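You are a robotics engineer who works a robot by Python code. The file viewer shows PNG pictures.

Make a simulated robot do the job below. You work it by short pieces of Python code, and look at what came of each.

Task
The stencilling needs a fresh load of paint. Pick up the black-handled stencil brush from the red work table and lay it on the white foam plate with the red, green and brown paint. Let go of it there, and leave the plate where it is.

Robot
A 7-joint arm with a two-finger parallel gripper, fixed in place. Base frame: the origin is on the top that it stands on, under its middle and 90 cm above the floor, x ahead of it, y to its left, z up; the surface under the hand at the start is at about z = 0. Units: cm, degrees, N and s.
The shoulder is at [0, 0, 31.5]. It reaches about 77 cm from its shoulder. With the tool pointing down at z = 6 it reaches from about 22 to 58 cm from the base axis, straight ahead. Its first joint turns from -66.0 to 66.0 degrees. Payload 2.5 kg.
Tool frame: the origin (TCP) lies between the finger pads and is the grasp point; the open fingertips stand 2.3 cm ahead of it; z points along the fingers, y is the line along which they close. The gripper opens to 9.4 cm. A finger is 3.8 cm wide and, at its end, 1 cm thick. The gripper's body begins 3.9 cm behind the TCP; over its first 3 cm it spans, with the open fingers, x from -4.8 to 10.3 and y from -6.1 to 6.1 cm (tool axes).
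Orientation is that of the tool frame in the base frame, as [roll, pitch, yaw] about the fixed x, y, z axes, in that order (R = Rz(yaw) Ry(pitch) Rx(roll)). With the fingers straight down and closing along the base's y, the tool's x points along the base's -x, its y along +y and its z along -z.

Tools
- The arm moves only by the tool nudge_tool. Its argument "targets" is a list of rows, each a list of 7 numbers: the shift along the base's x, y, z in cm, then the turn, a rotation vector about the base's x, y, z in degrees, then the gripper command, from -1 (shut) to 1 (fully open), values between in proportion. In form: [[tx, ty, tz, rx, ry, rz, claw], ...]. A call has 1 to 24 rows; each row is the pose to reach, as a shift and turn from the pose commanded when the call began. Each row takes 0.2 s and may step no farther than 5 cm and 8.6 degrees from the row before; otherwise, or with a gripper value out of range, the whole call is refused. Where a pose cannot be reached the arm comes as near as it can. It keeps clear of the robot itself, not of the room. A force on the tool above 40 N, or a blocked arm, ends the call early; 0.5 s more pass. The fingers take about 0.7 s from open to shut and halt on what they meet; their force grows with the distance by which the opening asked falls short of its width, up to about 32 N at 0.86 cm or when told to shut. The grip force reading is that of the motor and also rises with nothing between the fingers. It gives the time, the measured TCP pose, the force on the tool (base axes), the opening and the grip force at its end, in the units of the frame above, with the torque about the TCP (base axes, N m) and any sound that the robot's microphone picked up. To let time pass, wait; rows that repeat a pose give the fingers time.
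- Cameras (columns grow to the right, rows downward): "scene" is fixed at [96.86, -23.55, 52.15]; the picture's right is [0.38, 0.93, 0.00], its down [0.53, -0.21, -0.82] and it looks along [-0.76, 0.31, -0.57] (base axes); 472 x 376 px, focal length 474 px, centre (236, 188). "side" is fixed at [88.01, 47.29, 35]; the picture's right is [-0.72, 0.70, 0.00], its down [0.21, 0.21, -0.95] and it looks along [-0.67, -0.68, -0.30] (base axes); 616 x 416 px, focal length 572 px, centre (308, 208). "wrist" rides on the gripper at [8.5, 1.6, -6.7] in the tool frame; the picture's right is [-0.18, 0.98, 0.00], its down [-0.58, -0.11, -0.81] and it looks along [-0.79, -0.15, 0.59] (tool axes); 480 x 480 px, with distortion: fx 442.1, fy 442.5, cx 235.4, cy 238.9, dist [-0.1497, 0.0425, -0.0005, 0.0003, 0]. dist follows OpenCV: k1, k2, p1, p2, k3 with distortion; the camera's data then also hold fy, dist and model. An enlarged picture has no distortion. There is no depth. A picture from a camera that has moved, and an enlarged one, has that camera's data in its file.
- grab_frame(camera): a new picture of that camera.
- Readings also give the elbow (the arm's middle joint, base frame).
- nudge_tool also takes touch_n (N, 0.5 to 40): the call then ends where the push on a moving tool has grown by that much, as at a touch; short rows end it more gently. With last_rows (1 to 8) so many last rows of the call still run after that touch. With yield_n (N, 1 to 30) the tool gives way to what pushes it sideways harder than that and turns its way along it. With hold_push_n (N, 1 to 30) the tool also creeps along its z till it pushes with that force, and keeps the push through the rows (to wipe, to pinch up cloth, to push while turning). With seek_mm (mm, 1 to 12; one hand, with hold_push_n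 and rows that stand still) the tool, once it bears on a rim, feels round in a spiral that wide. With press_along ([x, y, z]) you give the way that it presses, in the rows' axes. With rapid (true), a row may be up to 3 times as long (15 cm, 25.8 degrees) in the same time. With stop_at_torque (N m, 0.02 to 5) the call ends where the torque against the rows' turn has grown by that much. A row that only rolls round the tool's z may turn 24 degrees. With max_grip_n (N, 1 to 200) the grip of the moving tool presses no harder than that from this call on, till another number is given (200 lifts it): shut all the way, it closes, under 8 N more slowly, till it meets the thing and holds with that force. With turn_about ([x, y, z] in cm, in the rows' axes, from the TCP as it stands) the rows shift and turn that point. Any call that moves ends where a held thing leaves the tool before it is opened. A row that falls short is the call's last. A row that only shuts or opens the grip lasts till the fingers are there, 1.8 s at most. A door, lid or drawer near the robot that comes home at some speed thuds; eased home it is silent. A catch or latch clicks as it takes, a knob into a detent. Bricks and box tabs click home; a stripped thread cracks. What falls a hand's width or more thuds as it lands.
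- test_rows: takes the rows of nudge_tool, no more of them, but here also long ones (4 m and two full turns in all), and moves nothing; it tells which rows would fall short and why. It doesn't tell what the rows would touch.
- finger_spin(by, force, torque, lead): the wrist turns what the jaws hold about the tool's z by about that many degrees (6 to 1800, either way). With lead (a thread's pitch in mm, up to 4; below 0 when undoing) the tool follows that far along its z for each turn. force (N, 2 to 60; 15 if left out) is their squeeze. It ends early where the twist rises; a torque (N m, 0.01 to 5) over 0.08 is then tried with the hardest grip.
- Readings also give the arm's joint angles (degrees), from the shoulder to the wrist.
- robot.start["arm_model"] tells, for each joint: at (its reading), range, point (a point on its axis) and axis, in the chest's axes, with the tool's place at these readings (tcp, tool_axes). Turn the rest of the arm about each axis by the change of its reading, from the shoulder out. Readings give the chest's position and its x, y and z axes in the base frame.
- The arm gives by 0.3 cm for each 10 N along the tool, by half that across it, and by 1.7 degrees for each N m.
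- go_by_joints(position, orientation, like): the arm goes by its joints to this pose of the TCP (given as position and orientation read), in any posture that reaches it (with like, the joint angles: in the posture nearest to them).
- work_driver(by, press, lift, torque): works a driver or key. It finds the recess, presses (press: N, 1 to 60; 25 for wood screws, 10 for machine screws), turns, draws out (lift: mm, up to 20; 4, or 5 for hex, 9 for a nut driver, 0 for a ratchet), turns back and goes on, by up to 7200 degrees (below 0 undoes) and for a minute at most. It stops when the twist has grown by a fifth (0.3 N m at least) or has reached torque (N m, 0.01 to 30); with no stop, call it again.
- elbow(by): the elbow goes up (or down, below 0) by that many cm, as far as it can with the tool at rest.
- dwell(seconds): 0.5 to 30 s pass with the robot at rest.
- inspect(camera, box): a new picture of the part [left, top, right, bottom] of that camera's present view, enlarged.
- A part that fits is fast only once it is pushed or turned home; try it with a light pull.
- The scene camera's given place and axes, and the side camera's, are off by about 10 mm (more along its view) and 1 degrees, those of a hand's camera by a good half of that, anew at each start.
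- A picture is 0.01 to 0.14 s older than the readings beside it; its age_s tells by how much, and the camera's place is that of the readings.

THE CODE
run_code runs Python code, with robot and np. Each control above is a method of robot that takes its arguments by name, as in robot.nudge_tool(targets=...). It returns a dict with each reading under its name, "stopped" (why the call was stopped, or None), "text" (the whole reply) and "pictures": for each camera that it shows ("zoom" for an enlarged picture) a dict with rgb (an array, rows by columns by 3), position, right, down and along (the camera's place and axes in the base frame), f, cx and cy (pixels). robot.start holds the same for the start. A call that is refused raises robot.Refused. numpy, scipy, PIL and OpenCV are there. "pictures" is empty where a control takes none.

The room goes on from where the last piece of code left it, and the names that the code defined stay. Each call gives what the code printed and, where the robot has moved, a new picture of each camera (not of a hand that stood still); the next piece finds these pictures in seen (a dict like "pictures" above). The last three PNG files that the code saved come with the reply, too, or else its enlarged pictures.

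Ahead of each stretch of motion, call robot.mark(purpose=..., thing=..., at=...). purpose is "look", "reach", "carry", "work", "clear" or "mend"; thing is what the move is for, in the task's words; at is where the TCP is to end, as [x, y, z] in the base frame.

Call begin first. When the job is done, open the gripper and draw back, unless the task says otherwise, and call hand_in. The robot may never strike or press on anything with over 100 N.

Request:
begin()

```text
The code runs in /workdir/runs/start0.
t: 0.0
position: [38.51, 12.35, 25.81]
orientation: [-180.0, 0.0, -180.0]
force: [-0.2, -0.9, 0.2]
moment: [0.02, -0.02, 0.0]
opening: 9.39
gripper_force: 0.1
joint angles: [-19.2, 23.2, -1.6, 101.9, 0.8, 54.8, 17.3]
elbow: [13.54, 5.12, 58.11]
chest position: [-0.02, -0.04, 31.47]
chest axes: [[1.0, 0.0004, 0.0], [-0.0004, 1.0, 0.0], [0.0, 0.0, 1.0]]
at 0 s; pictures: scene, wrist, side
```

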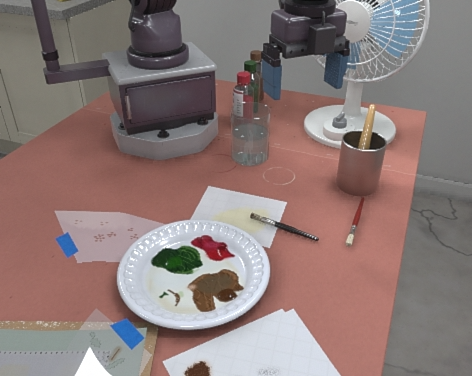

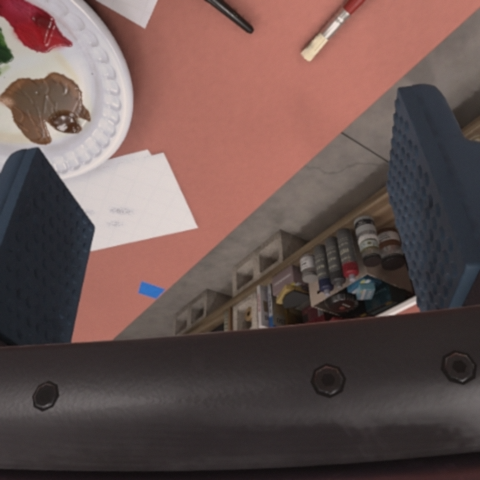

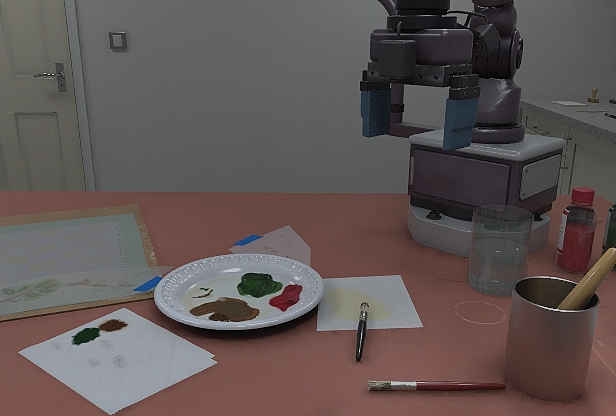

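```python
from PIL import Image
print(robot.start.keys())
for k,p in robot.start['pictures'].items():
    print(k,{a:b for a,b in p.items() if a!='rgb'})
z1=robot.inspect(camera='scene',box=[235,185,335,265])['pictures']['zoom']
z2=robot.inspect(camera='side',box=[310,280,420,380])['pictures']['zoom']
z3=robot.inspect(camera='scene',box=[105,200,285,345])['pictures']['zoom']
for i,z in enumerate([z1,z2,z3]):
    Image.fromarray(z['rgb']).save(f'z{i}.png'); print(z['rgb'].shape,{a:b for a,b in z.items() if a!='rgb'})
```

```text
dict_keys(['stopped', 'text', 't', 'position', 'orientation', 'force', 'moment', 'opening', 'gripper_force', 'joint angles', 'elbow', 'chest position', 'chest axes', 'pictures', 'arm_model'])
scene {'position': array([ 96.86, -23.55,  52.15]), 'right': array([0.3756, 0.9268, 0.    ]), 'down': array([ 0.5296, -0.2146, -0.8206]), 'along': array([-0.7606,  0.3082, -0.5714]), 'f': 473.8, 'cx': 236.0, 'cy': 188.0, 'age_s': 0.106}
wrist {'position': array([30.05, 14.13, 32.57]), 'right': array([ 1.832e-01,  9.831e-01, -2.000e-04]), 'down': array([ 0.5814, -0.1082,  0.8064]), 'along': array([ 0.7926, -0.1479, -0.5915]), 'f': 442.1, 'cx': 235.4, 'cy': 238.9, 'fy': 442.5, 'dist': array([-0.1497,  0.0425, -0.0005,  0.0003,  0.    ]), 'model': 'radial', 'age_s': 0.109}
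side {'position': array([88.01, 47.29, 35.  ]), 'right': array([-0.7164,  0.6977,  0.    ]), 'down': array([ 0.2088,  0.2143, -0.9542]), 'along': array([-0.6658, -0.6836, -0.2992]), 'f': 571.5, 'cx': 308.0, 'cy': 208.0, 'age_s': 0.108}
(376, 472, 3) {'position': array([ 96.86, -23.55,  52.15]), 'right': array([0.3756, 0.9268, 0.    ]), 'down': array([ 0.5296, -0.2146, -0.8206]), 'along': array([-0.7606,  0.3082, -0.5714]), 'f': 2226.8, 'cx': 5.7, 'cy': 14.1, 'age_s': 0.106}
(416, 616, 3) {'position': array([88.01, 47.29, 35.  ]), 'right': array([-0.7164,  0.6977,  0.    ]), 'down': array([ 0.2088,  0.2143, -0.9542]), 'along': array([-0.6658, -0.6836, -0.2992]), 'f': 2377.3, 'cx': 70.9, 'cy': -299.5, 'age_s': 0.108}
(376, 472, 3) {'position': array([ 96.86, -23.55,  52.15]), 'right': array([0.3756, 0.9268, 0.    ]), 'down': array([ 0.5296, -0.2146, -0.8206]), 'along': array([-0.7606,  0.3082, -0.5714]), 'f': 1228.6, 'cx': 342.3, 'cy': -31.1, 'age_s': 0.106}
at 0 s; pictures: z0.png, z1.png, z2.png
```

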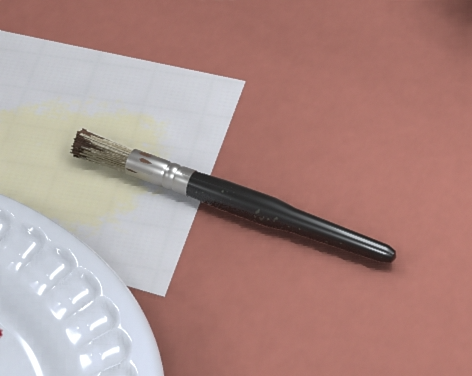

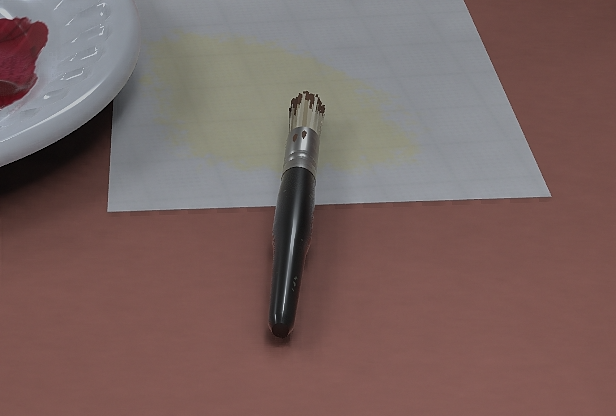

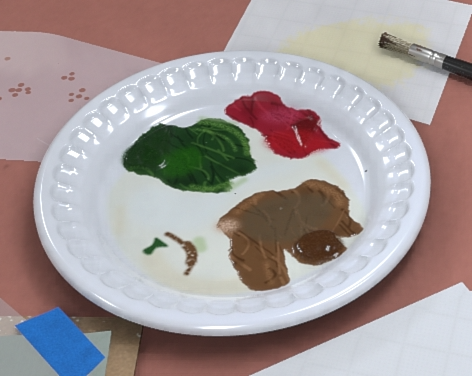

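```python
import cv2
from scipy.spatial.transform import Rotation as Rot
def ray(p,uv):
    if 'dist' in p and p['dist'] is not None:
        K=np.array([[p['f'],0,p['cx']],[0,p.get('fy',p['f']),p['cy']],[0,0,1]])
        x,y=cv2.undistortPoints(np.array([[uv]],float),K,np.array(p['dist']))[0,0]
    else:
        x,y=(uv[0]-p['cx'])/p['f'],(uv[1]-p['cy'])/p['f']
    d=p['along']+x*p['right']+y*p['down']
    return np.array(p['position']),d/np.linalg.norm(d)
def onz(p,uv,z):
    o,d=ray(p,uv); return o+d*(z-o[2])/d[2]
def tri(*obs):
    A=np.zeros((3,3));b=np.zeros(3);rs=[ray(p,uv) for p,uv in obs]
    for o,d in rs:
        M=np.eye(3)-np.outer(d,d);A+=M;b+=M@o
    X=np.linalg.solve(A,b)
    return X.round(2),[round(float(np.linalg.norm(np.cross(X-o,d))),2) for o,d in rs]
def proj(p,X):
    v=np.array(X,float)-p['position']; x,y,z=v@p['right'],v@p['down'],v@p['along']
    x/=z;y/=z
    if 'dist' in p and p['dist'] is not None:
        k=p['dist'];r=x*x+y*y;s=1+k[0]*r+k[1]*r*r;x*=s;y*=s
    return np.array([p['cx']+p['f']*x,p['cy']+p['f']*y])
P=robot.start['pictures'];S,W,D=P['scene'],P['wrist'],P['side']
print('handle end',tri((z1,(395,256)),(z2,(280,333))),tri((z1,(395,256)),(z2,(280,333)),(W,(252,31))))
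print('bristle',tri((z1,(76,143)),(z2,(308,100))))
print('ferrule end',tri((z1,(191,185)),(z2,(298,178))))
print('paper corner',tri((z1,(245,81)),(z2,(551,196))))
print('paper corner2',tri((z1,(165,296)),(z2,(107,211))),tri((z1,(165,296)),(z2,(107,211)),(W,(145,28))))
for n,o in dict(pc2=[(z1,(165,296)),(z2,(107,211)),(W,(145,28))],pc=[(z1,(245,81)),(z2,(551,196))]).items():
    print(n,[onz(p,uv,0).round(2) for p,uv in o])
for n,o in dict(end=[(z1,(395,256)),(z2,(280,333)),(W,(252,31))],br=[(z1,(76,143)),(z2,(308,100))],red=[(S,(349,245)),(D,(368,386)),(W,(306,57))]).items():
    print(n,[onz(p,uv,0.6).round(2) for p,uv in o])
z4=robot.inspect(camera='side',box=[140,230,340,350])['pictures']['zoom']
z5=robot.inspect(camera='wrist',box=[0,0,280,280])['pictures']['zoom']
Image.fromarray(z4['rgb']).save('z4.png');Image.fromarray(z5['rgb']).save('z5.png')
```

```text
handle end (array([46.13, 11.88,  0.11]), [0.37, 0.37]) (array([46.6 , 12.05,  0.49]), [0.54, 0.45, 0.37])
bristle (array([35.82,  4.  ,  0.23]), [0.52, 0.52])
ferrule end (array([39.72,  6.94,  0.17]), [0.49, 0.49])
paper corner (array([34.14, 12.11, -0.44]), [0.38, 0.38])
paper corner2 (array([44.4 ,  3.67, -0.36]), [0.44, 0.44]) (array([4.495e+01, 3.920e+00, 3.000e-02]), [0.6, 0.56, 0.43])
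pc2 [array([45.37,  3.27,  0.  ]), array([44.14,  3.76,  0.  ]), array([45.33,  4.16,  0.  ])]
pc [array([35.24, 11.56,  0.  ]), array([34.12, 12.29, -0.  ])]
end [array([47.12, 11.33,  0.6 ]), array([46.13, 12.13,  0.6 ]), array([46.88, 12.27,  0.6 ])]
br [array([37.05,  3.52,  0.6 ]), array([35.45,  4.02,  0.6 ])]
red [array([50.14, 15.18,  0.6 ]), array([49.02, 15.94,  0.6 ]), array([49.82, 16.17,  0.6 ])]
at 0 s; pictures: z4.png, z5.png
```

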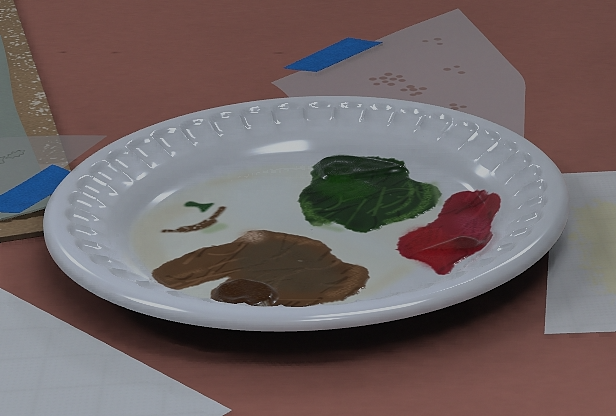

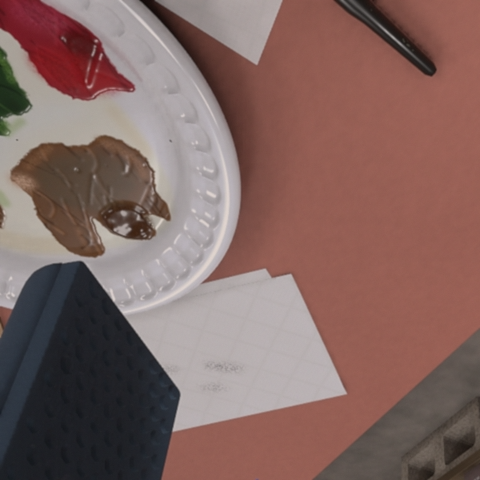

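```python
from scipy.optimize import least_squares
rimS=[(34,205),(45,160),(80,110),(130,76),(180,58),(240,51),(300,58),(360,80),(405,118),(430,175),(418,232),(380,280),(320,317),(230,336),(150,328),(90,300),(50,255)]
rimD=[(43,222),(60,182),(110,143),(180,117),(250,102),(330,96),(410,102),(480,120),(540,150),(568,200),(548,245),(490,290),(400,320),(290,332),(190,323),(110,298),(60,262)]
for z in (1,1.5,2,2.5,3):
    out=[]
    for p,rim in ((z3,rimS),(z4,rimD)):
        Q=np.array([onz(p,uv,z)[:2] for uv in rim])
        r=least_squares(lambda c:np.linalg.norm(Q-c[:2],axis=1)-c[2],[50,-8,11]);out.append((r.x.round(2),round(np.std(r.fun),2)))
    print(z,out)
print('red tip',tri((z3,(340,145)),(z4,(441,275)),(z5,(134,89))))
print('brown blob',tri((z3,(319,245)),(z4,(243,291)),(z5,(127,219))))
print('small green',tri((z3,(155,245)),(z4,(199,206))))
print('green',tri((z3,(190,155)),(z4,(365,192))))
print('red',tri((z3,(283,124)),(z4,(453,230))))
print('brown',tri((z3,(282,222)),(z4,(270,262))))
print('jar top',tri((S,(250,109)),(D,(502,213))),'can top',tri((S,(364,141)),(D,(555,293))),'stick',tri((S,(372,105)),(D,(612,250))))
print(robot.start['arm_model'])
Image.fromarray(S['rgb']).resize((1416,1128),Image.LANCZOS).save('s.png')
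z6=robot.inspect(camera='side',box=[330,0,550,170])['pictures']['zoom'];Image.fromarray(z6['rgb']).save('z6.png')
z7=robot.inspect(camera='scene',box=[220,0,400,140])['pictures']['zoom'];Image.fromarray(z7['rgb']).save('z7.png')
```

```text
1 [(array([45.99, -9.83, 11.53]), np.float64(0.09)), (array([ 44.31, -10.95,  11.81]), np.float64(0.2))]
1.5 [(array([46.49, -9.96, 11.42]), np.float64(0.09)), (array([ 44.96, -10.1 ,  11.64]), np.float64(0.19))]
2 [(array([ 46.99, -10.1 ,  11.31]), np.float64(0.09)), (array([45.6 , -9.24, 11.47]), np.float64(0.19))]
2.5 [(array([ 47.49, -10.23,  11.2 ]), np.float64(0.09)), (array([46.24, -8.38, 11.29]), np.float64(0.19))]
3 [(array([ 47.98, -10.37,  11.08]), np.float64(0.09)), (array([46.88, -7.53, 11.12]), np.float64(0.19))]
red tip (array([44.89, -2.2 ,  0.27]), [0.56, 0.55, 0.43])
brown blob (array([51.9 , -6.38,  0.38]), [0.62, 0.64, 0.44])
small green (array([ 47.77, -15.23,  -0.22]), [0.5, 0.5])
green (array([ 41.26, -11.27,  -0.35]), [0.52, 0.52])
red (array([ 4.123e+01, -5.130e+00, -3.000e-02]), [0.41, 0.41])
brown (array([49.09, -8.04,  0.09]), [0.49, 0.49])
jar top (array([16.4 , 12.12, 10.57]), [0.14, 0.14]) can top (array([34.38, 27.28,  9.56]), [0.36, 0.36]) stick (array([30.66, 30.76, 14.33]), [0.13, 0.13])
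{'at': [-19.23, 23.24, -1.56, 101.94, 0.76, 54.82, 17.33], 'range': [[-64.0, 64.0], [-84.0, 118.0], [-147.0, 147.0], [2.0, 147.0], [-164.0, 164.0], [-115.0, 115.0], [-172.0, 172.0]], 'point': [[0.0, 0.0, -11.5], [0.0, 0.0, 0.0], [3.35, 1.17, 8.27], [13.57, 4.66, 26.49], [22.56, 7.5, 23.2], [38.47, 12.48, 11.45], [38.47, 12.48, 5.05]], 'axis': [[0.0, 0.0, -1.0], [-0.3293, 0.9442, 0.0], [0.3725, 0.1299, 0.9189], [-0.3056, 0.9521, -0.0107], [0.7802, 0.2439, -0.576], [-0.2983, 0.9545, 0.0], [0.0002, 0.0001, -1.0]], 'slides': [False, False, False, False, False, False, False], 'tcp': [38.48, 12.48, -5.65], 'tool_axes': [[-1.0, -0.0004, -0.0002], [-0.0004, 1.0, 0.0001], [0.0002, 0.0001, -1.0]]}
at 0 s; pictures: s.png, z6.png, z7.png
```

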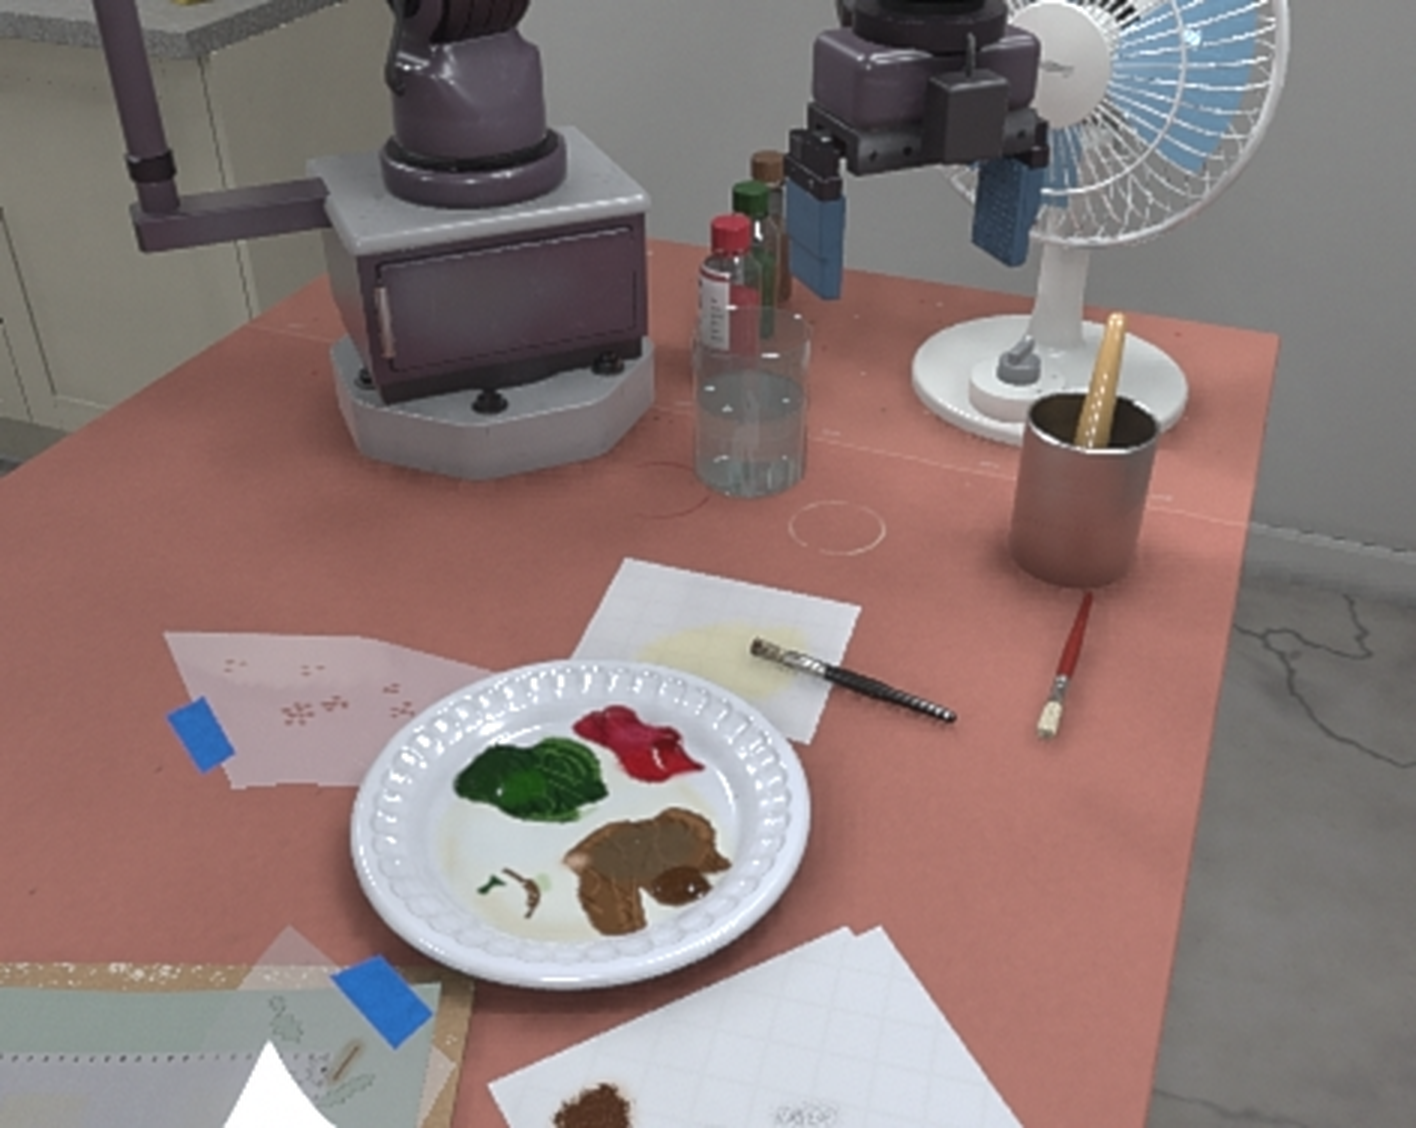

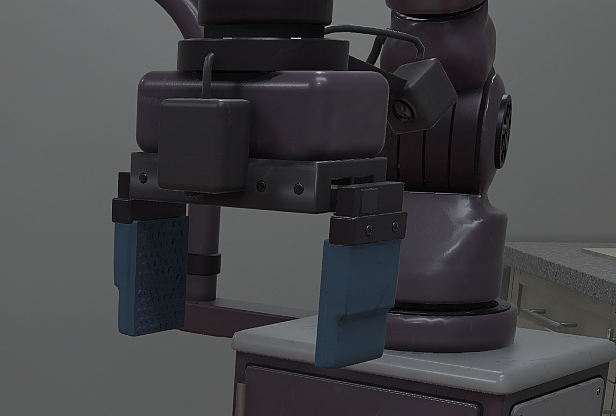

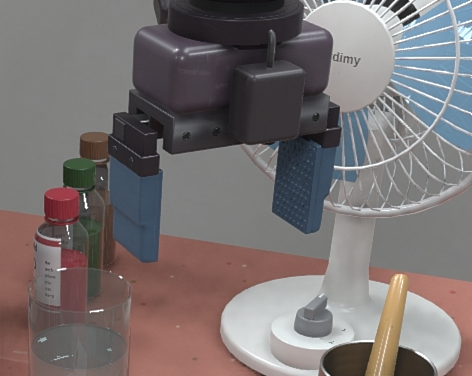

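```python
def topdown(p,z,x0=30,x1=62,y0=-24,y1=16,s=22):
    xs=np.arange(x0,x1,1/s);ys=np.arange(y0,y1,1/s)
    Y,X=np.meshgrid(ys,xs)
    V=np.stack([X,Y,np.full_like(X,z)],-1)-p['position']
    zz=V@p['along'];x=V@p['right']/zz;y=V@p['down']/zz
    if 'dist' in p and p['dist'] is not None:
        k=p['dist'];r=x*x+y*y;q=1+k[0]*r+k[1]*r*r;x=x*q;y=y*q
    im=cv2.remap(p['rgb'],(p['cx']+p['f']*x).astype('f4'),(p['cy']+p['f']*y).astype('f4'),cv2.INTER_CUBIC)
    im=np.ascontiguousarray(im)
    for gx in range(int(np.ceil(x0/5)*5),int(x1),5):
        cv2.line(im,(0,int((gx-x0)*s)),(im.shape[1],int((gx-x0)*s)),(0,200,255),1);cv2.putText(im,f'x{gx}',(2,int((gx-x0)*s)-2),0,.45,(255,255,0),1)
    for gy in range(int(np.ceil(y0/5)*5),int(y1),5):
        cv2.line(im,(int((gy-y0)*s),0),(int((gy-y0)*s),im.shape[0]),(0,200,255),1);cv2.putText(im,f'y{gy}',(int((gy-y0)*s)+2,12),0,.45,(255,255,0),1)
    return im
zs=robot.inspect(camera='scene',box=[100,170,340,350])['pictures']['zoom']
Image.fromarray(topdown(zs,0.4)).save('ts.png')
zd=robot.inspect(camera='side',box=[140,220,430,400])['pictures']['zoom']
Image.fromarray(topdown(zd,0.4)).save('td.png')
def smooth(n): 
    t=np.arange(1,n+1)/n; return t*t*(3-2*t)
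cur=np.array(robot.start['position'])
tgt=np.array([41.7,8.3,7.5])
rows=[[*((tgt-cur)*s),0,0,37.7*s,1-1.1*s] for s in smooth(10)]
print(robot.test_rows(targets=rows)['text'])
```

```text
every row is in reach
at 0 s; pictures: scene, wrist, side, ts.png, td.png
```

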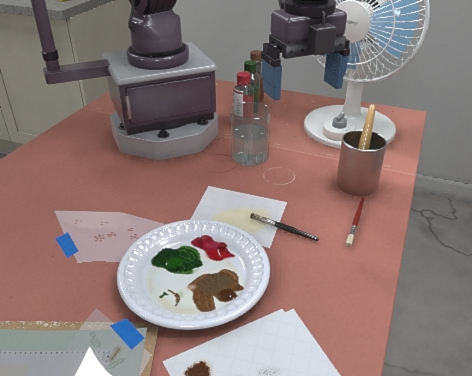

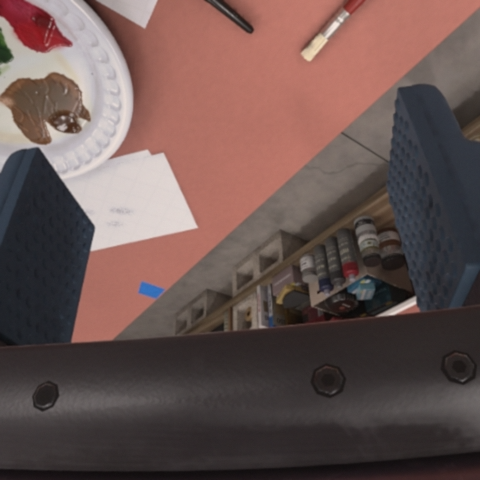

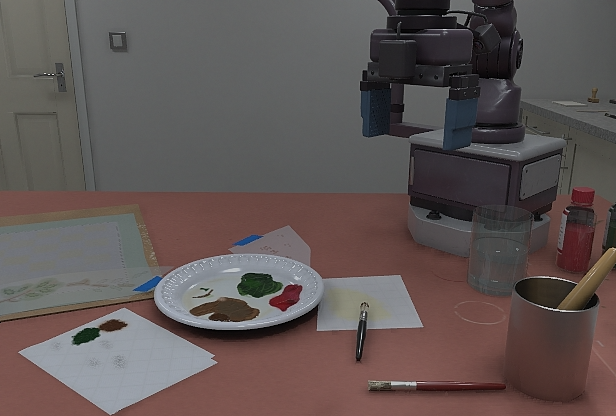

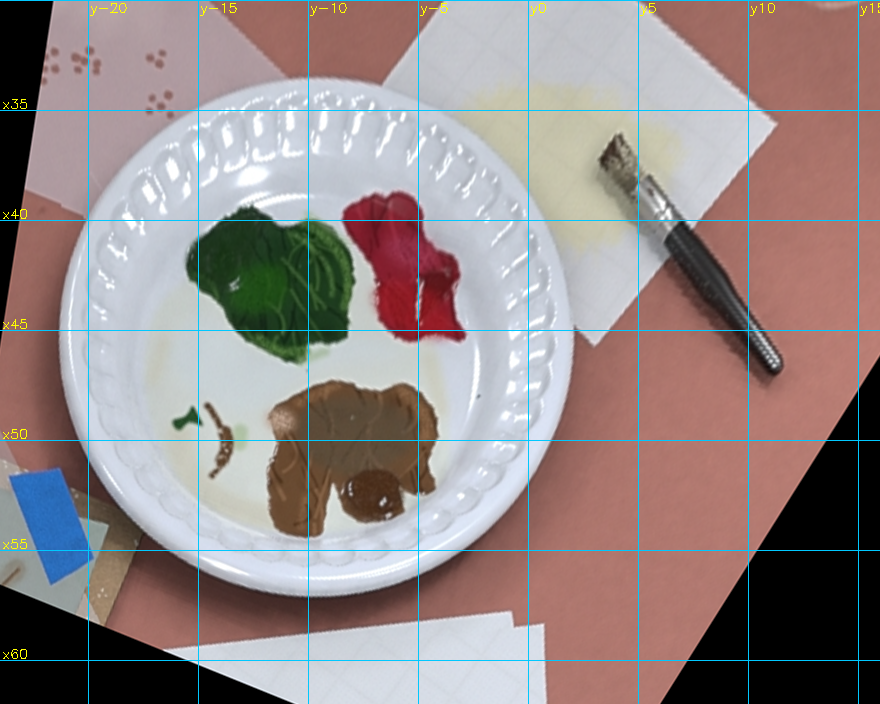

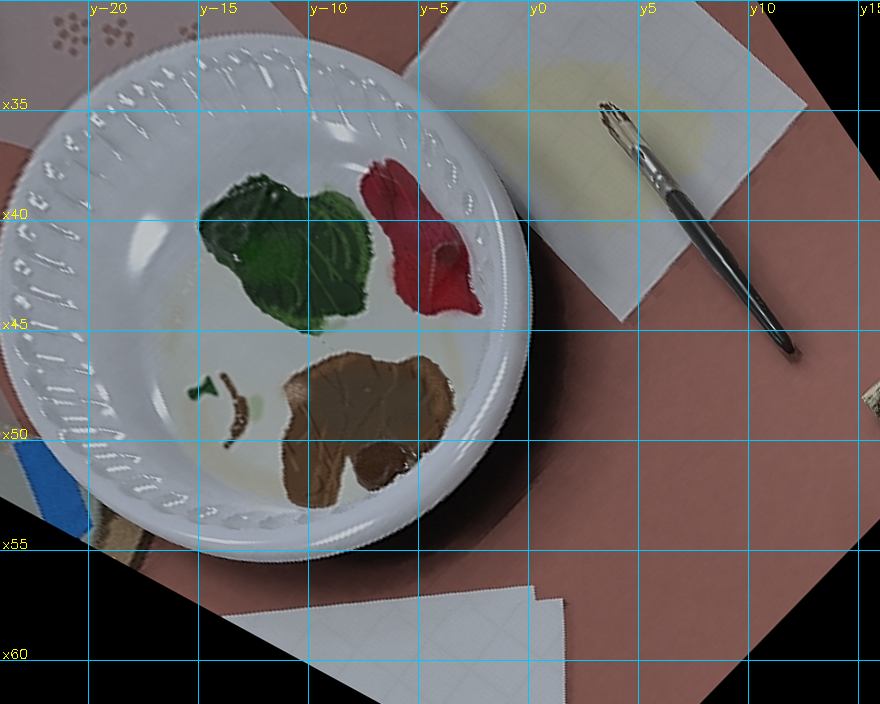

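```python
robot.mark(purpose='reach',thing='black-handled stencil brush',at=[41.7,8.3,2.6])
r1=robot.nudge_tool(targets=rows)
print(r1['text'])
```

```text
t: 2.5
position: [41.52, 8.48, 7.67]
orientation: [179.9, 0.0, -142.3]
force: [0.8, 0.7, -0.5]
moment: [0.04, -0.01, 0.04]
opening: 4.39
gripper_force: 0.1
joint angles: [-7.0, 49.7, 5.6, 99.2, -7.9, 31.5, -20.2]
elbow: [24.29, 3.14, 48.96]
joints allow a turn about the tool's z of: [240.0, -190.0]
chest position: [-0.02, -0.04, 31.47]
chest axes: [[1.0, 0.0, 0.0], [0.0, 1.0, 0.0], [0.0, 0.0, 1.0]]
at 2 s; pictures: scene, wrist, side
```

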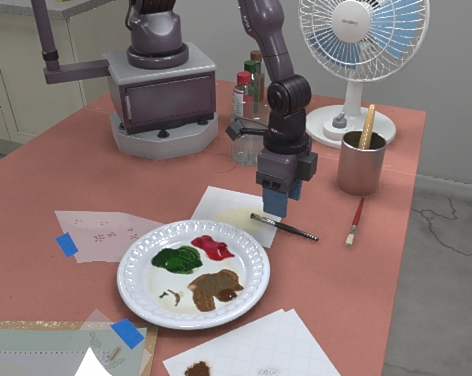

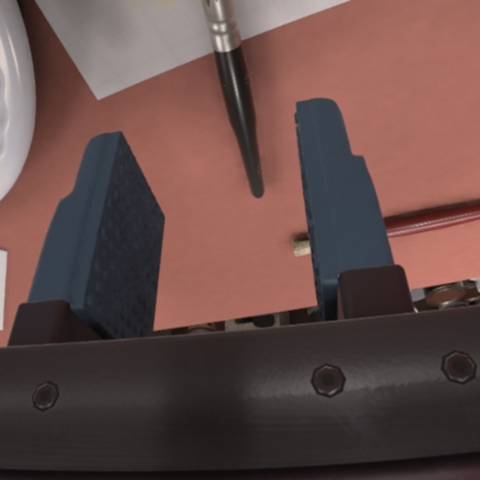

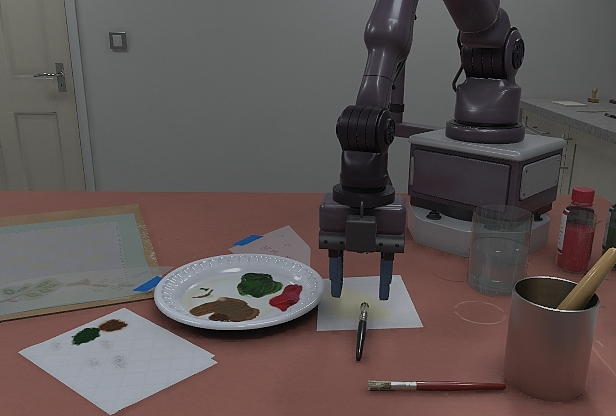

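```python
W1=seen['wrist'];S1=seen['scene'];D1=seen['side']
print({a:b for a,b in W1.items() if a!='rgb'})
Image.fromarray(W1['rgb']).resize((1440,1440),Image.BICUBIC).save('w.png')
print('paper corner',tri((W,(145,28)),(W1,(98,99.5))),onz(W1,(98,99.5),0))
print('end',tri((W,(252,31)),(W1,(258.5,196))),onz(W1,(258.5,196),0.45))
print('ferrule end',onz(W1,(228,48),0.75),'mid',onz(W1,(243,120),0.7))
print('redbrush',tri((W,(306,57)),(W1,(294,247))))
za=robot.inspect(camera='side',box=[300,230,430,370])['pictures']['zoom'];Image.fromarray(za['rgb']).save('za.png')
zb=robot.inspect(camera='scene',box=[235,170,335,250])['pictures']['zoom'];Image.fromarray(zb['rgb']).save('zb.png')
R1=Rot.from_euler('xyz',r1['orientation'],degrees=True).as_matrix();p1=np.array(r1['position'])
for sx in (1,-1):
  for sy in (1,-1):
    X=p1+R1@np.array([1.9*sx,2.2*sy,2.3]);print(sx,sy,proj(W1,X).round(),proj(za,X).round(),proj(zb,X).round())
```

```text
{'position': array([34.16,  4.61, 14.35]), 'right': array([-4.557e-01,  8.902e-01,  5.000e-04]), 'down': array([0.5263, 0.269 , 0.8066]), 'along': array([ 0.7179,  0.3678, -0.5911]), 'f': 442.1, 'cx': 235.4, 'cy': 238.9, 'fy': 442.5, 'dist': array([-0.1497,  0.0425, -0.0005,  0.0003,  0.    ]), 'model': 'radial', 'age_s': 0.08}
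paper corner (array([44.71,  4.55,  1.34]), [0.02, 0.02]) [45.82116434  4.53462617  0.        ]
end (array([46.65, 12.25,  1.23]), [0.1, 0.1]) [47.51062919 12.67231057  0.45      ]
ferrule end [41.21757225  7.95167699  0.75      ] mid [43.71513573  9.8368069   0.7       ]
redbrush (array([49.72, 16.12,  0.85]), [0.05, 0.05])
1 1 [316.  83.] [356. 179.] [236. 100.]
1 -1 [139. 111.] [246. 173.] [182. 163.]
-1 1 [322. 190.] [354. 223.] [332. 131.]
-1 -1 [181. 207.] [238. 215.] [281. 197.]
at 2 s; pictures: w.png, za.png, zb.png
```

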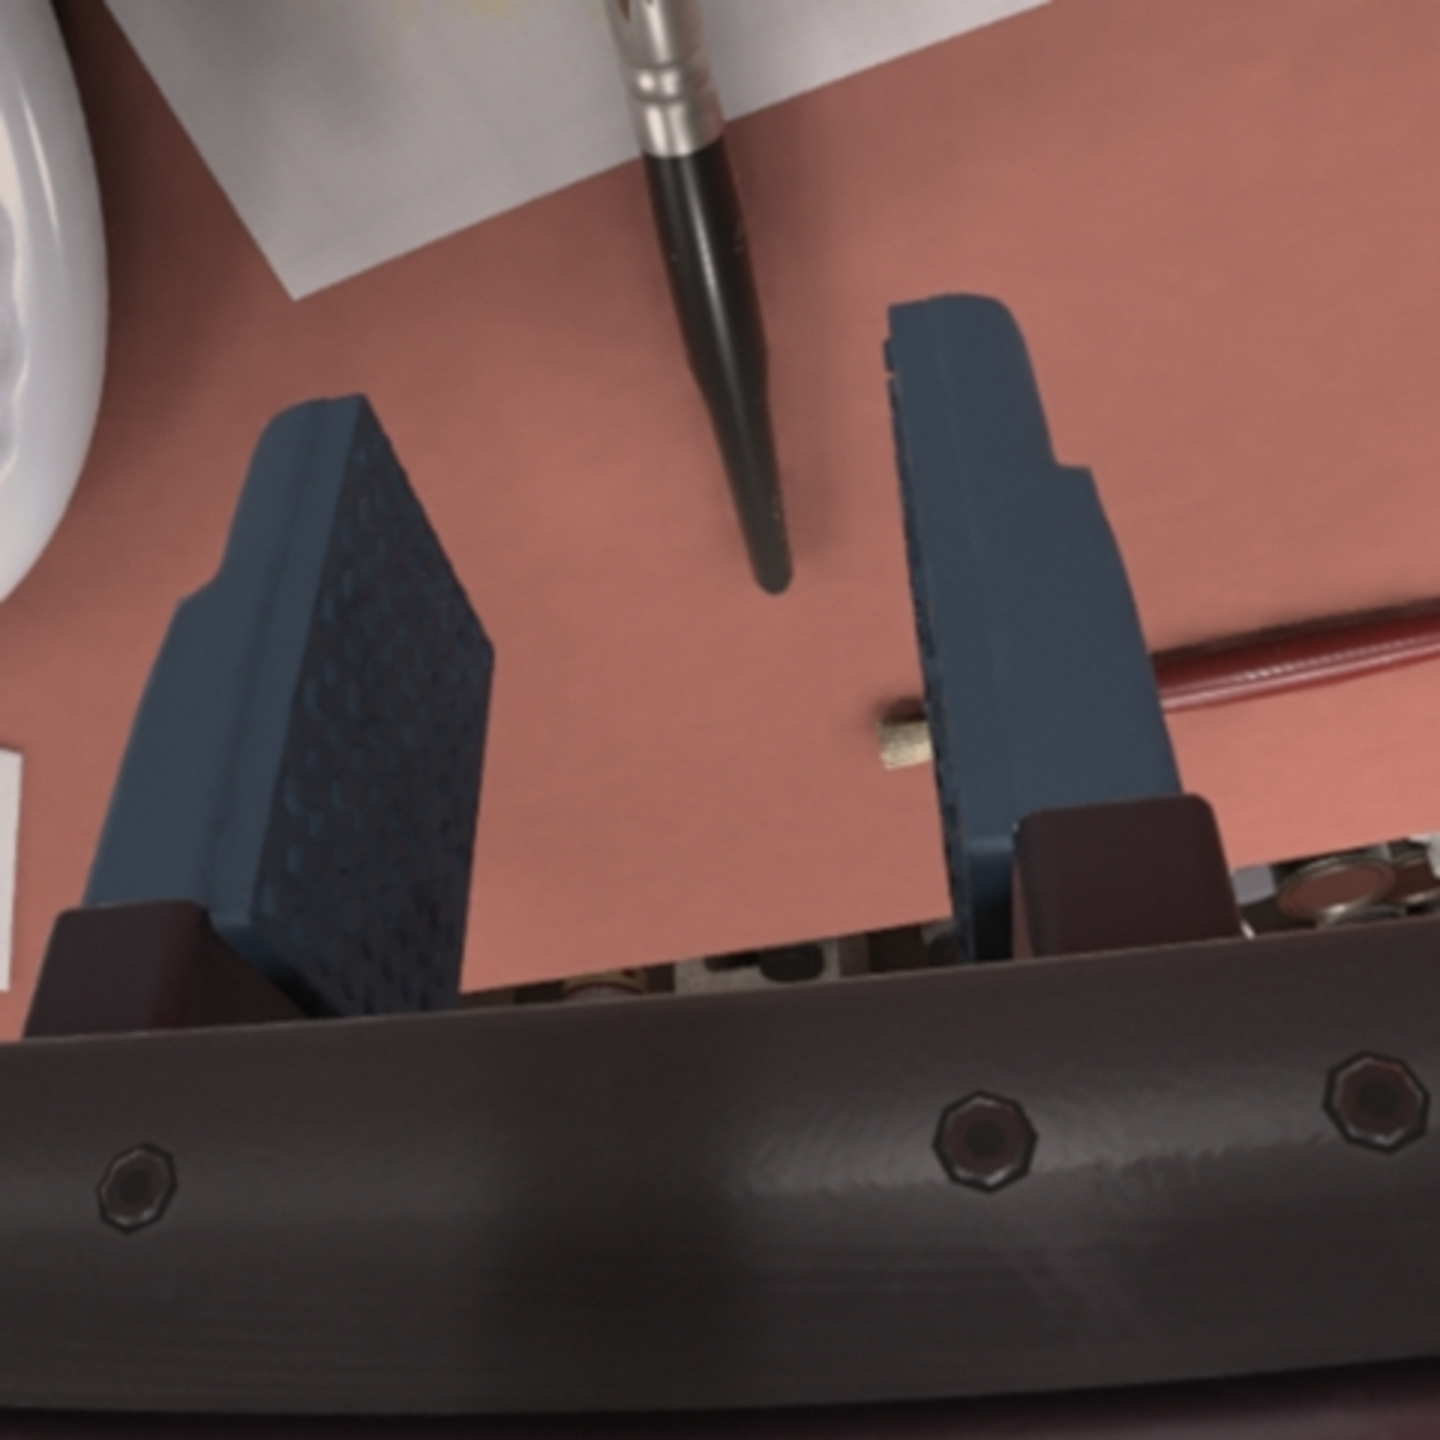

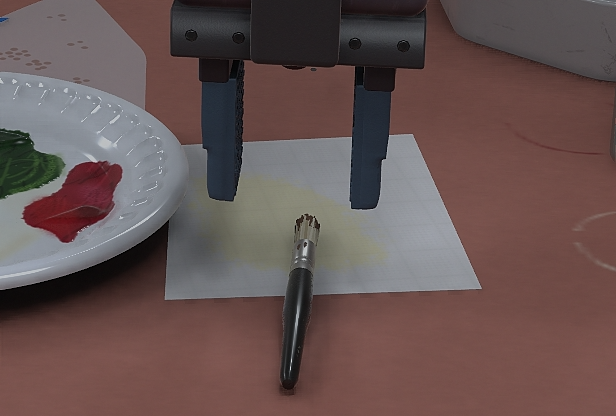

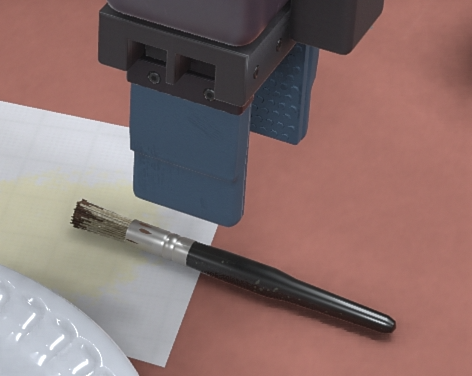

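```python
p0=np.array(robot.start['position']);R0=Rot.from_euler('xyz',robot.start['orientation'],degrees=True).as_matrix()
def corr(p,c,Rt=None):
    q=dict(p);t=c[:3];rv=np.radians(c[3:6])
    if Rt is not None: t=Rt@t;rv=Rt@rv
    M=Rot.from_rotvec(rv).as_matrix()
    q['position']=p['position']+t
    for k in('right','down','along'):q[k]=M@p[k]
    return q
F0=lambda sx,sy:p0+R0@np.array([1.85*sx,4.695*sy,2.3])
F1=lambda sx,sy:p1+R1@np.array([1.85*sx,2.195*sy,2.3])
known=[('w0',W,F0(1,1),(398,89)),('w0',W,F0(1,-1),(38,148)),('w0',W,F0(-1,-1),(95,229)),('w0',W,F0(-1,1),(388,192)),
('w1',W1,F1(1,1),(297,102)),('w1',W1,F1(1,-1),(120,131.5)),('w1',W1,F1(-1,-1),(165,218)),
('d',za,F1(-1,1),(351,209)),('d',za,F1(-1,-1),(234,201)),('s',zb,F1(-1,-1),(244,218)),('s',zb,F1(-1,1),(299,145)),
('s',z7,F0(-1,-1),(159,260)),('s',z7,F0(-1,1),(311,234)),('s',z7,F0(1,1),(273,212)),
('d',z6,F0(-1,-1),(134,336)),('d',z6,F0(1,-1),(185,325)),('d',z6,F0(-1,1),(315,365))]
pts={'end':[('s',z1,(395,256)),('d',z2,(280,331)),('w0',W,(252,31)),('w1',W1,(258.5,195))],
'bristle':[('s',z1,(76,143)),('d',z2,(308,104))],
'ferrule':[('s',z1,(191,185)),('d',z2,(298,181)),('w1',W1,(227,42))],
'pc':[('s',z1,(245,81)),('d',z2,(551,196))],
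'pc2':[('s',z1,(165,296)),('d',z2,(107,211)),('w0',W,(145,28)),('w1',W1,(98,99.5))],
'pc3':[('s',S,(208.7,186)),('d',za,(413,134))],
'paperB':[('s',S,(293.7,308.7)),('w0',z5,(291,274)),('d',D,(217,362.5))],
'redbrush':[('s',S,(348.5,245)),('d',D,(368,386)),('w0',W,(306,57)),('w1',W1,(294,247))],
'redtip':[('s',z3,(340,145)),('d',z4,(441,275)),('w0',z5,(134,89))],
'blob':[('s',z3,(319,245)),('d',z4,(243,291)),('w0',z5,(127,219))],
'sgreen':[('s',z3,(155,245)),('d',z4,(199,206))]}
names=list(pts)
def cam(x,k,p):
    return {'s':lambda:corr(p,x[0:6]),'d':lambda:corr(p,x[6:12]),'w0':lambda:corr(p,x[12:18],R0),'w1':lambda:corr(p,x[12:18],R1)}[k]()
def res(x):
    r=list(x[:12]/np.array([.8,.8,.8,.7,.7,.7]*2))+list(x[12:18]/.45)
    for k,p,X,uv in known:
        q=cam(x,k,p);d=np.linalg.norm(X-q['position']);r+=list((proj(q,X)-uv)/p['f']*d/(0.06 if k[0]=='w' else 0.12))
    for i,n in enumerate(names):
        X=x[18+3*i:21+3*i]
        for k,p,uv in pts[n]:
            q=cam(x,k,p);d=np.linalg.norm(X-q['position']);r+=list((proj(q,X)-uv)/p['f']*d/0.1)
    return np.array(r)
x0=np.concatenate([np.zeros(18)]+[tri(*[(p,uv) for k,p,uv in pts[n]])[0] for n in names])
sol=least_squares(res,x0);xc=sol.x
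print(xc[:18].reshape(3,6).round(2),np.sqrt(np.mean(sol.fun**2)))
for i,n in enumerate(names):print(n,xc[18+3*i:21+3*i].round(2))
```

```text
[[-0.98  0.92 -0.75  0.31  0.22 -0.6 ]
 [ 0.61 -0.06 -0.11  0.42  0.18 -0.22]
 [ 0.14  0.36  0.34 -0.19 -0.39  0.34]] 0.8345401623504424
end [46.77 12.67  0.66]
bristle [36.67  5.11  0.73]
ferrule [40.57  7.98  0.74]
pc [35.04 13.06  0.18]
pc2 [45.09  4.72  0.21]
pc3 [24.47  1.69  0.07]
paperB [57.78  2.14  0.31]
redbrush [49.7  16.47  0.61]
redtip [45.01 -1.33  0.46]
blob [51.93 -5.51  0.53]
sgreen [ 48.34 -13.79   0.29]
at 2 s; pictures: none, as the robot has not moved
```

```python
g=np.array([42.1,9.15,2.6])
robot.mark(purpose='reach',thing='black-handled stencil brush',at=list(g))
d=g-p1
rows=[[d[0]*min(1,1.6*s),d[1]*min(1,1.6*s),d[2]*s,0,0,-0.9*min(1,1.6*s),-0.1-0.15*min(1,1.6*s)] for s in smooth(6)]
r2=robot.nudge_tool(targets=rows,touch_n=5)
print(r2['text'])
za=robot.inspect(camera='side',box=[310,280,420,380])['pictures']['zoom'];Image.fromarray(za['rgb']).save('za.png')
zb=robot.inspect(camera='scene',box=[235,180,335,260])['pictures']['zoom'];Image.fromarray(zb['rgb']).save('zb.png')
```

```text
t: 5.4
position: [42.21, 8.99, 2.38]
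orientation: [179.8, 0.0, -143.3]
force: [0.2, -0.8, -0.2]
moment: [0.0, 0.0, 0.0]
opening: 3.37
gripper_force: 0.3
joint angles: [-8.6, 58.4, 4.5, 94.3, -8.1, 27.6, -18.5]
elbow: [26.87, 4.24, 44.77]
joints allow a turn about the tool's z of: [240.0, -190.0]
chest position: [-0.02, -0.04, 31.47]
chest axes: [[1.0, 0.0, 0.0], [0.0, 1.0, 0.0], [0.0, 0.0, 1.0]]
at 6 s; pictures: scene, wrist, side, za.png, zb.png
```

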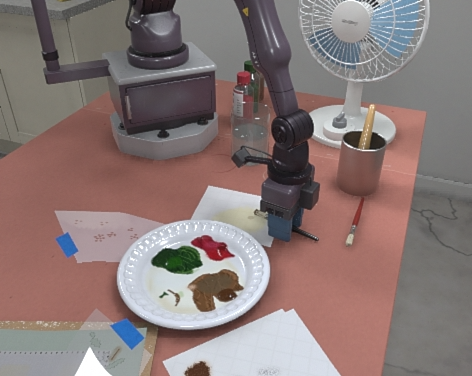

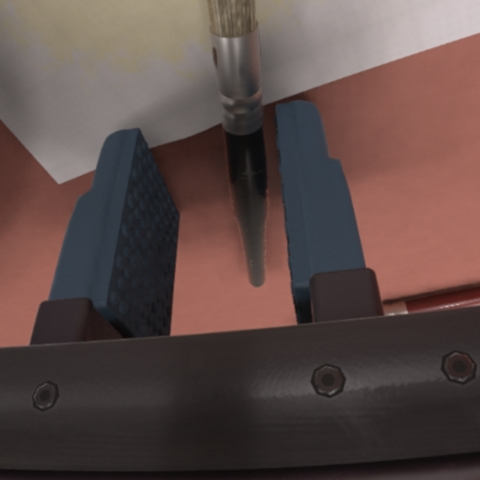

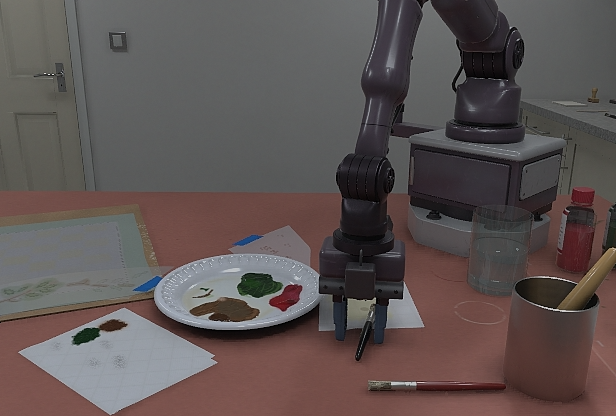

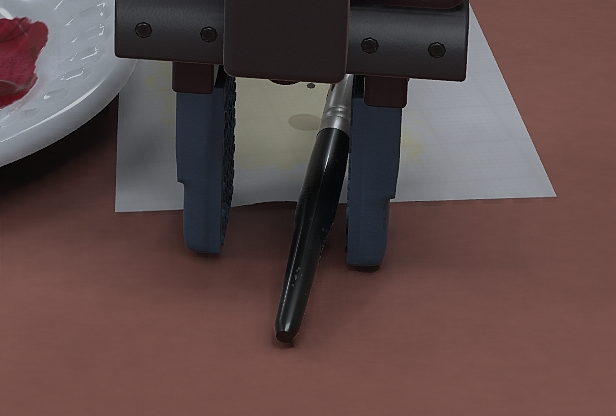

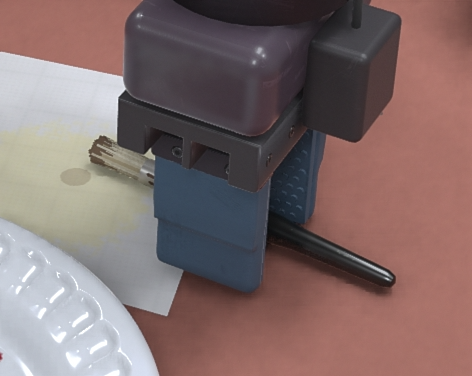

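```python
p2=np.array(r2['position']);R2=Rot.from_euler('xyz',r2['orientation'],degrees=True).as_matrix()
cS=lambda p:corr(p,xc[0:6]);cD=lambda p:corr(p,xc[6:12]);cW=lambda p,R:corr(p,xc[12:18],R)
W2=seen['wrist']
print('end',tri((cS(zb),(394,281)),(cD(za),(285,337)),(cW(W2,R2),(257,284))))
print('ferrule',tri((cD(za),(334,138)),(cW(W2,R2),(243,122))))
print('ferrule front',tri((cS(zb),(146,175)),(cW(W2,R2),(234,28))))
print('pc2',tri((cS(zb),(167,316)),(cD(za),(115,212)),(cW(W2,R2),(60,184))))
f=robot.grab_frame(camera='wrist');print(f['text'])
Image.fromarray(f['pictures']['wrist']['rgb']).resize((1200,1200),Image.BICUBIC).save('w.png')
za2=robot.inspect(camera='side',box=[310,280,420,380])['pictures']['zoom'];Image.fromarray(np.clip(za2['rgb']*1.7,0,255).astype('u1')).resize((1232,832),Image.BICUBIC).save('za.png')
zb2=robot.inspect(camera='scene',box=[195,170,335,265])['pictures']['zoom'];Image.fromarray(zb2['rgb']).resize((944,752),Image.BICUBIC).save('zb.png')
```

```text
end (array([46.7, 12.7,  0.5]), [0.08, 0.1, 0.15])
ferrule (array([39.26,  8.24,  1.77]), [0.02, 0.02])
ferrule front (array([38.05,  7.4 ,  0.62]), [0.07, 0.07])
pc2 (array([44.82,  4.91,  0.08]), [0.01, 0.11, 0.11])
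taken
at 6 s; pictures: w.png, za.png, zb.png
```

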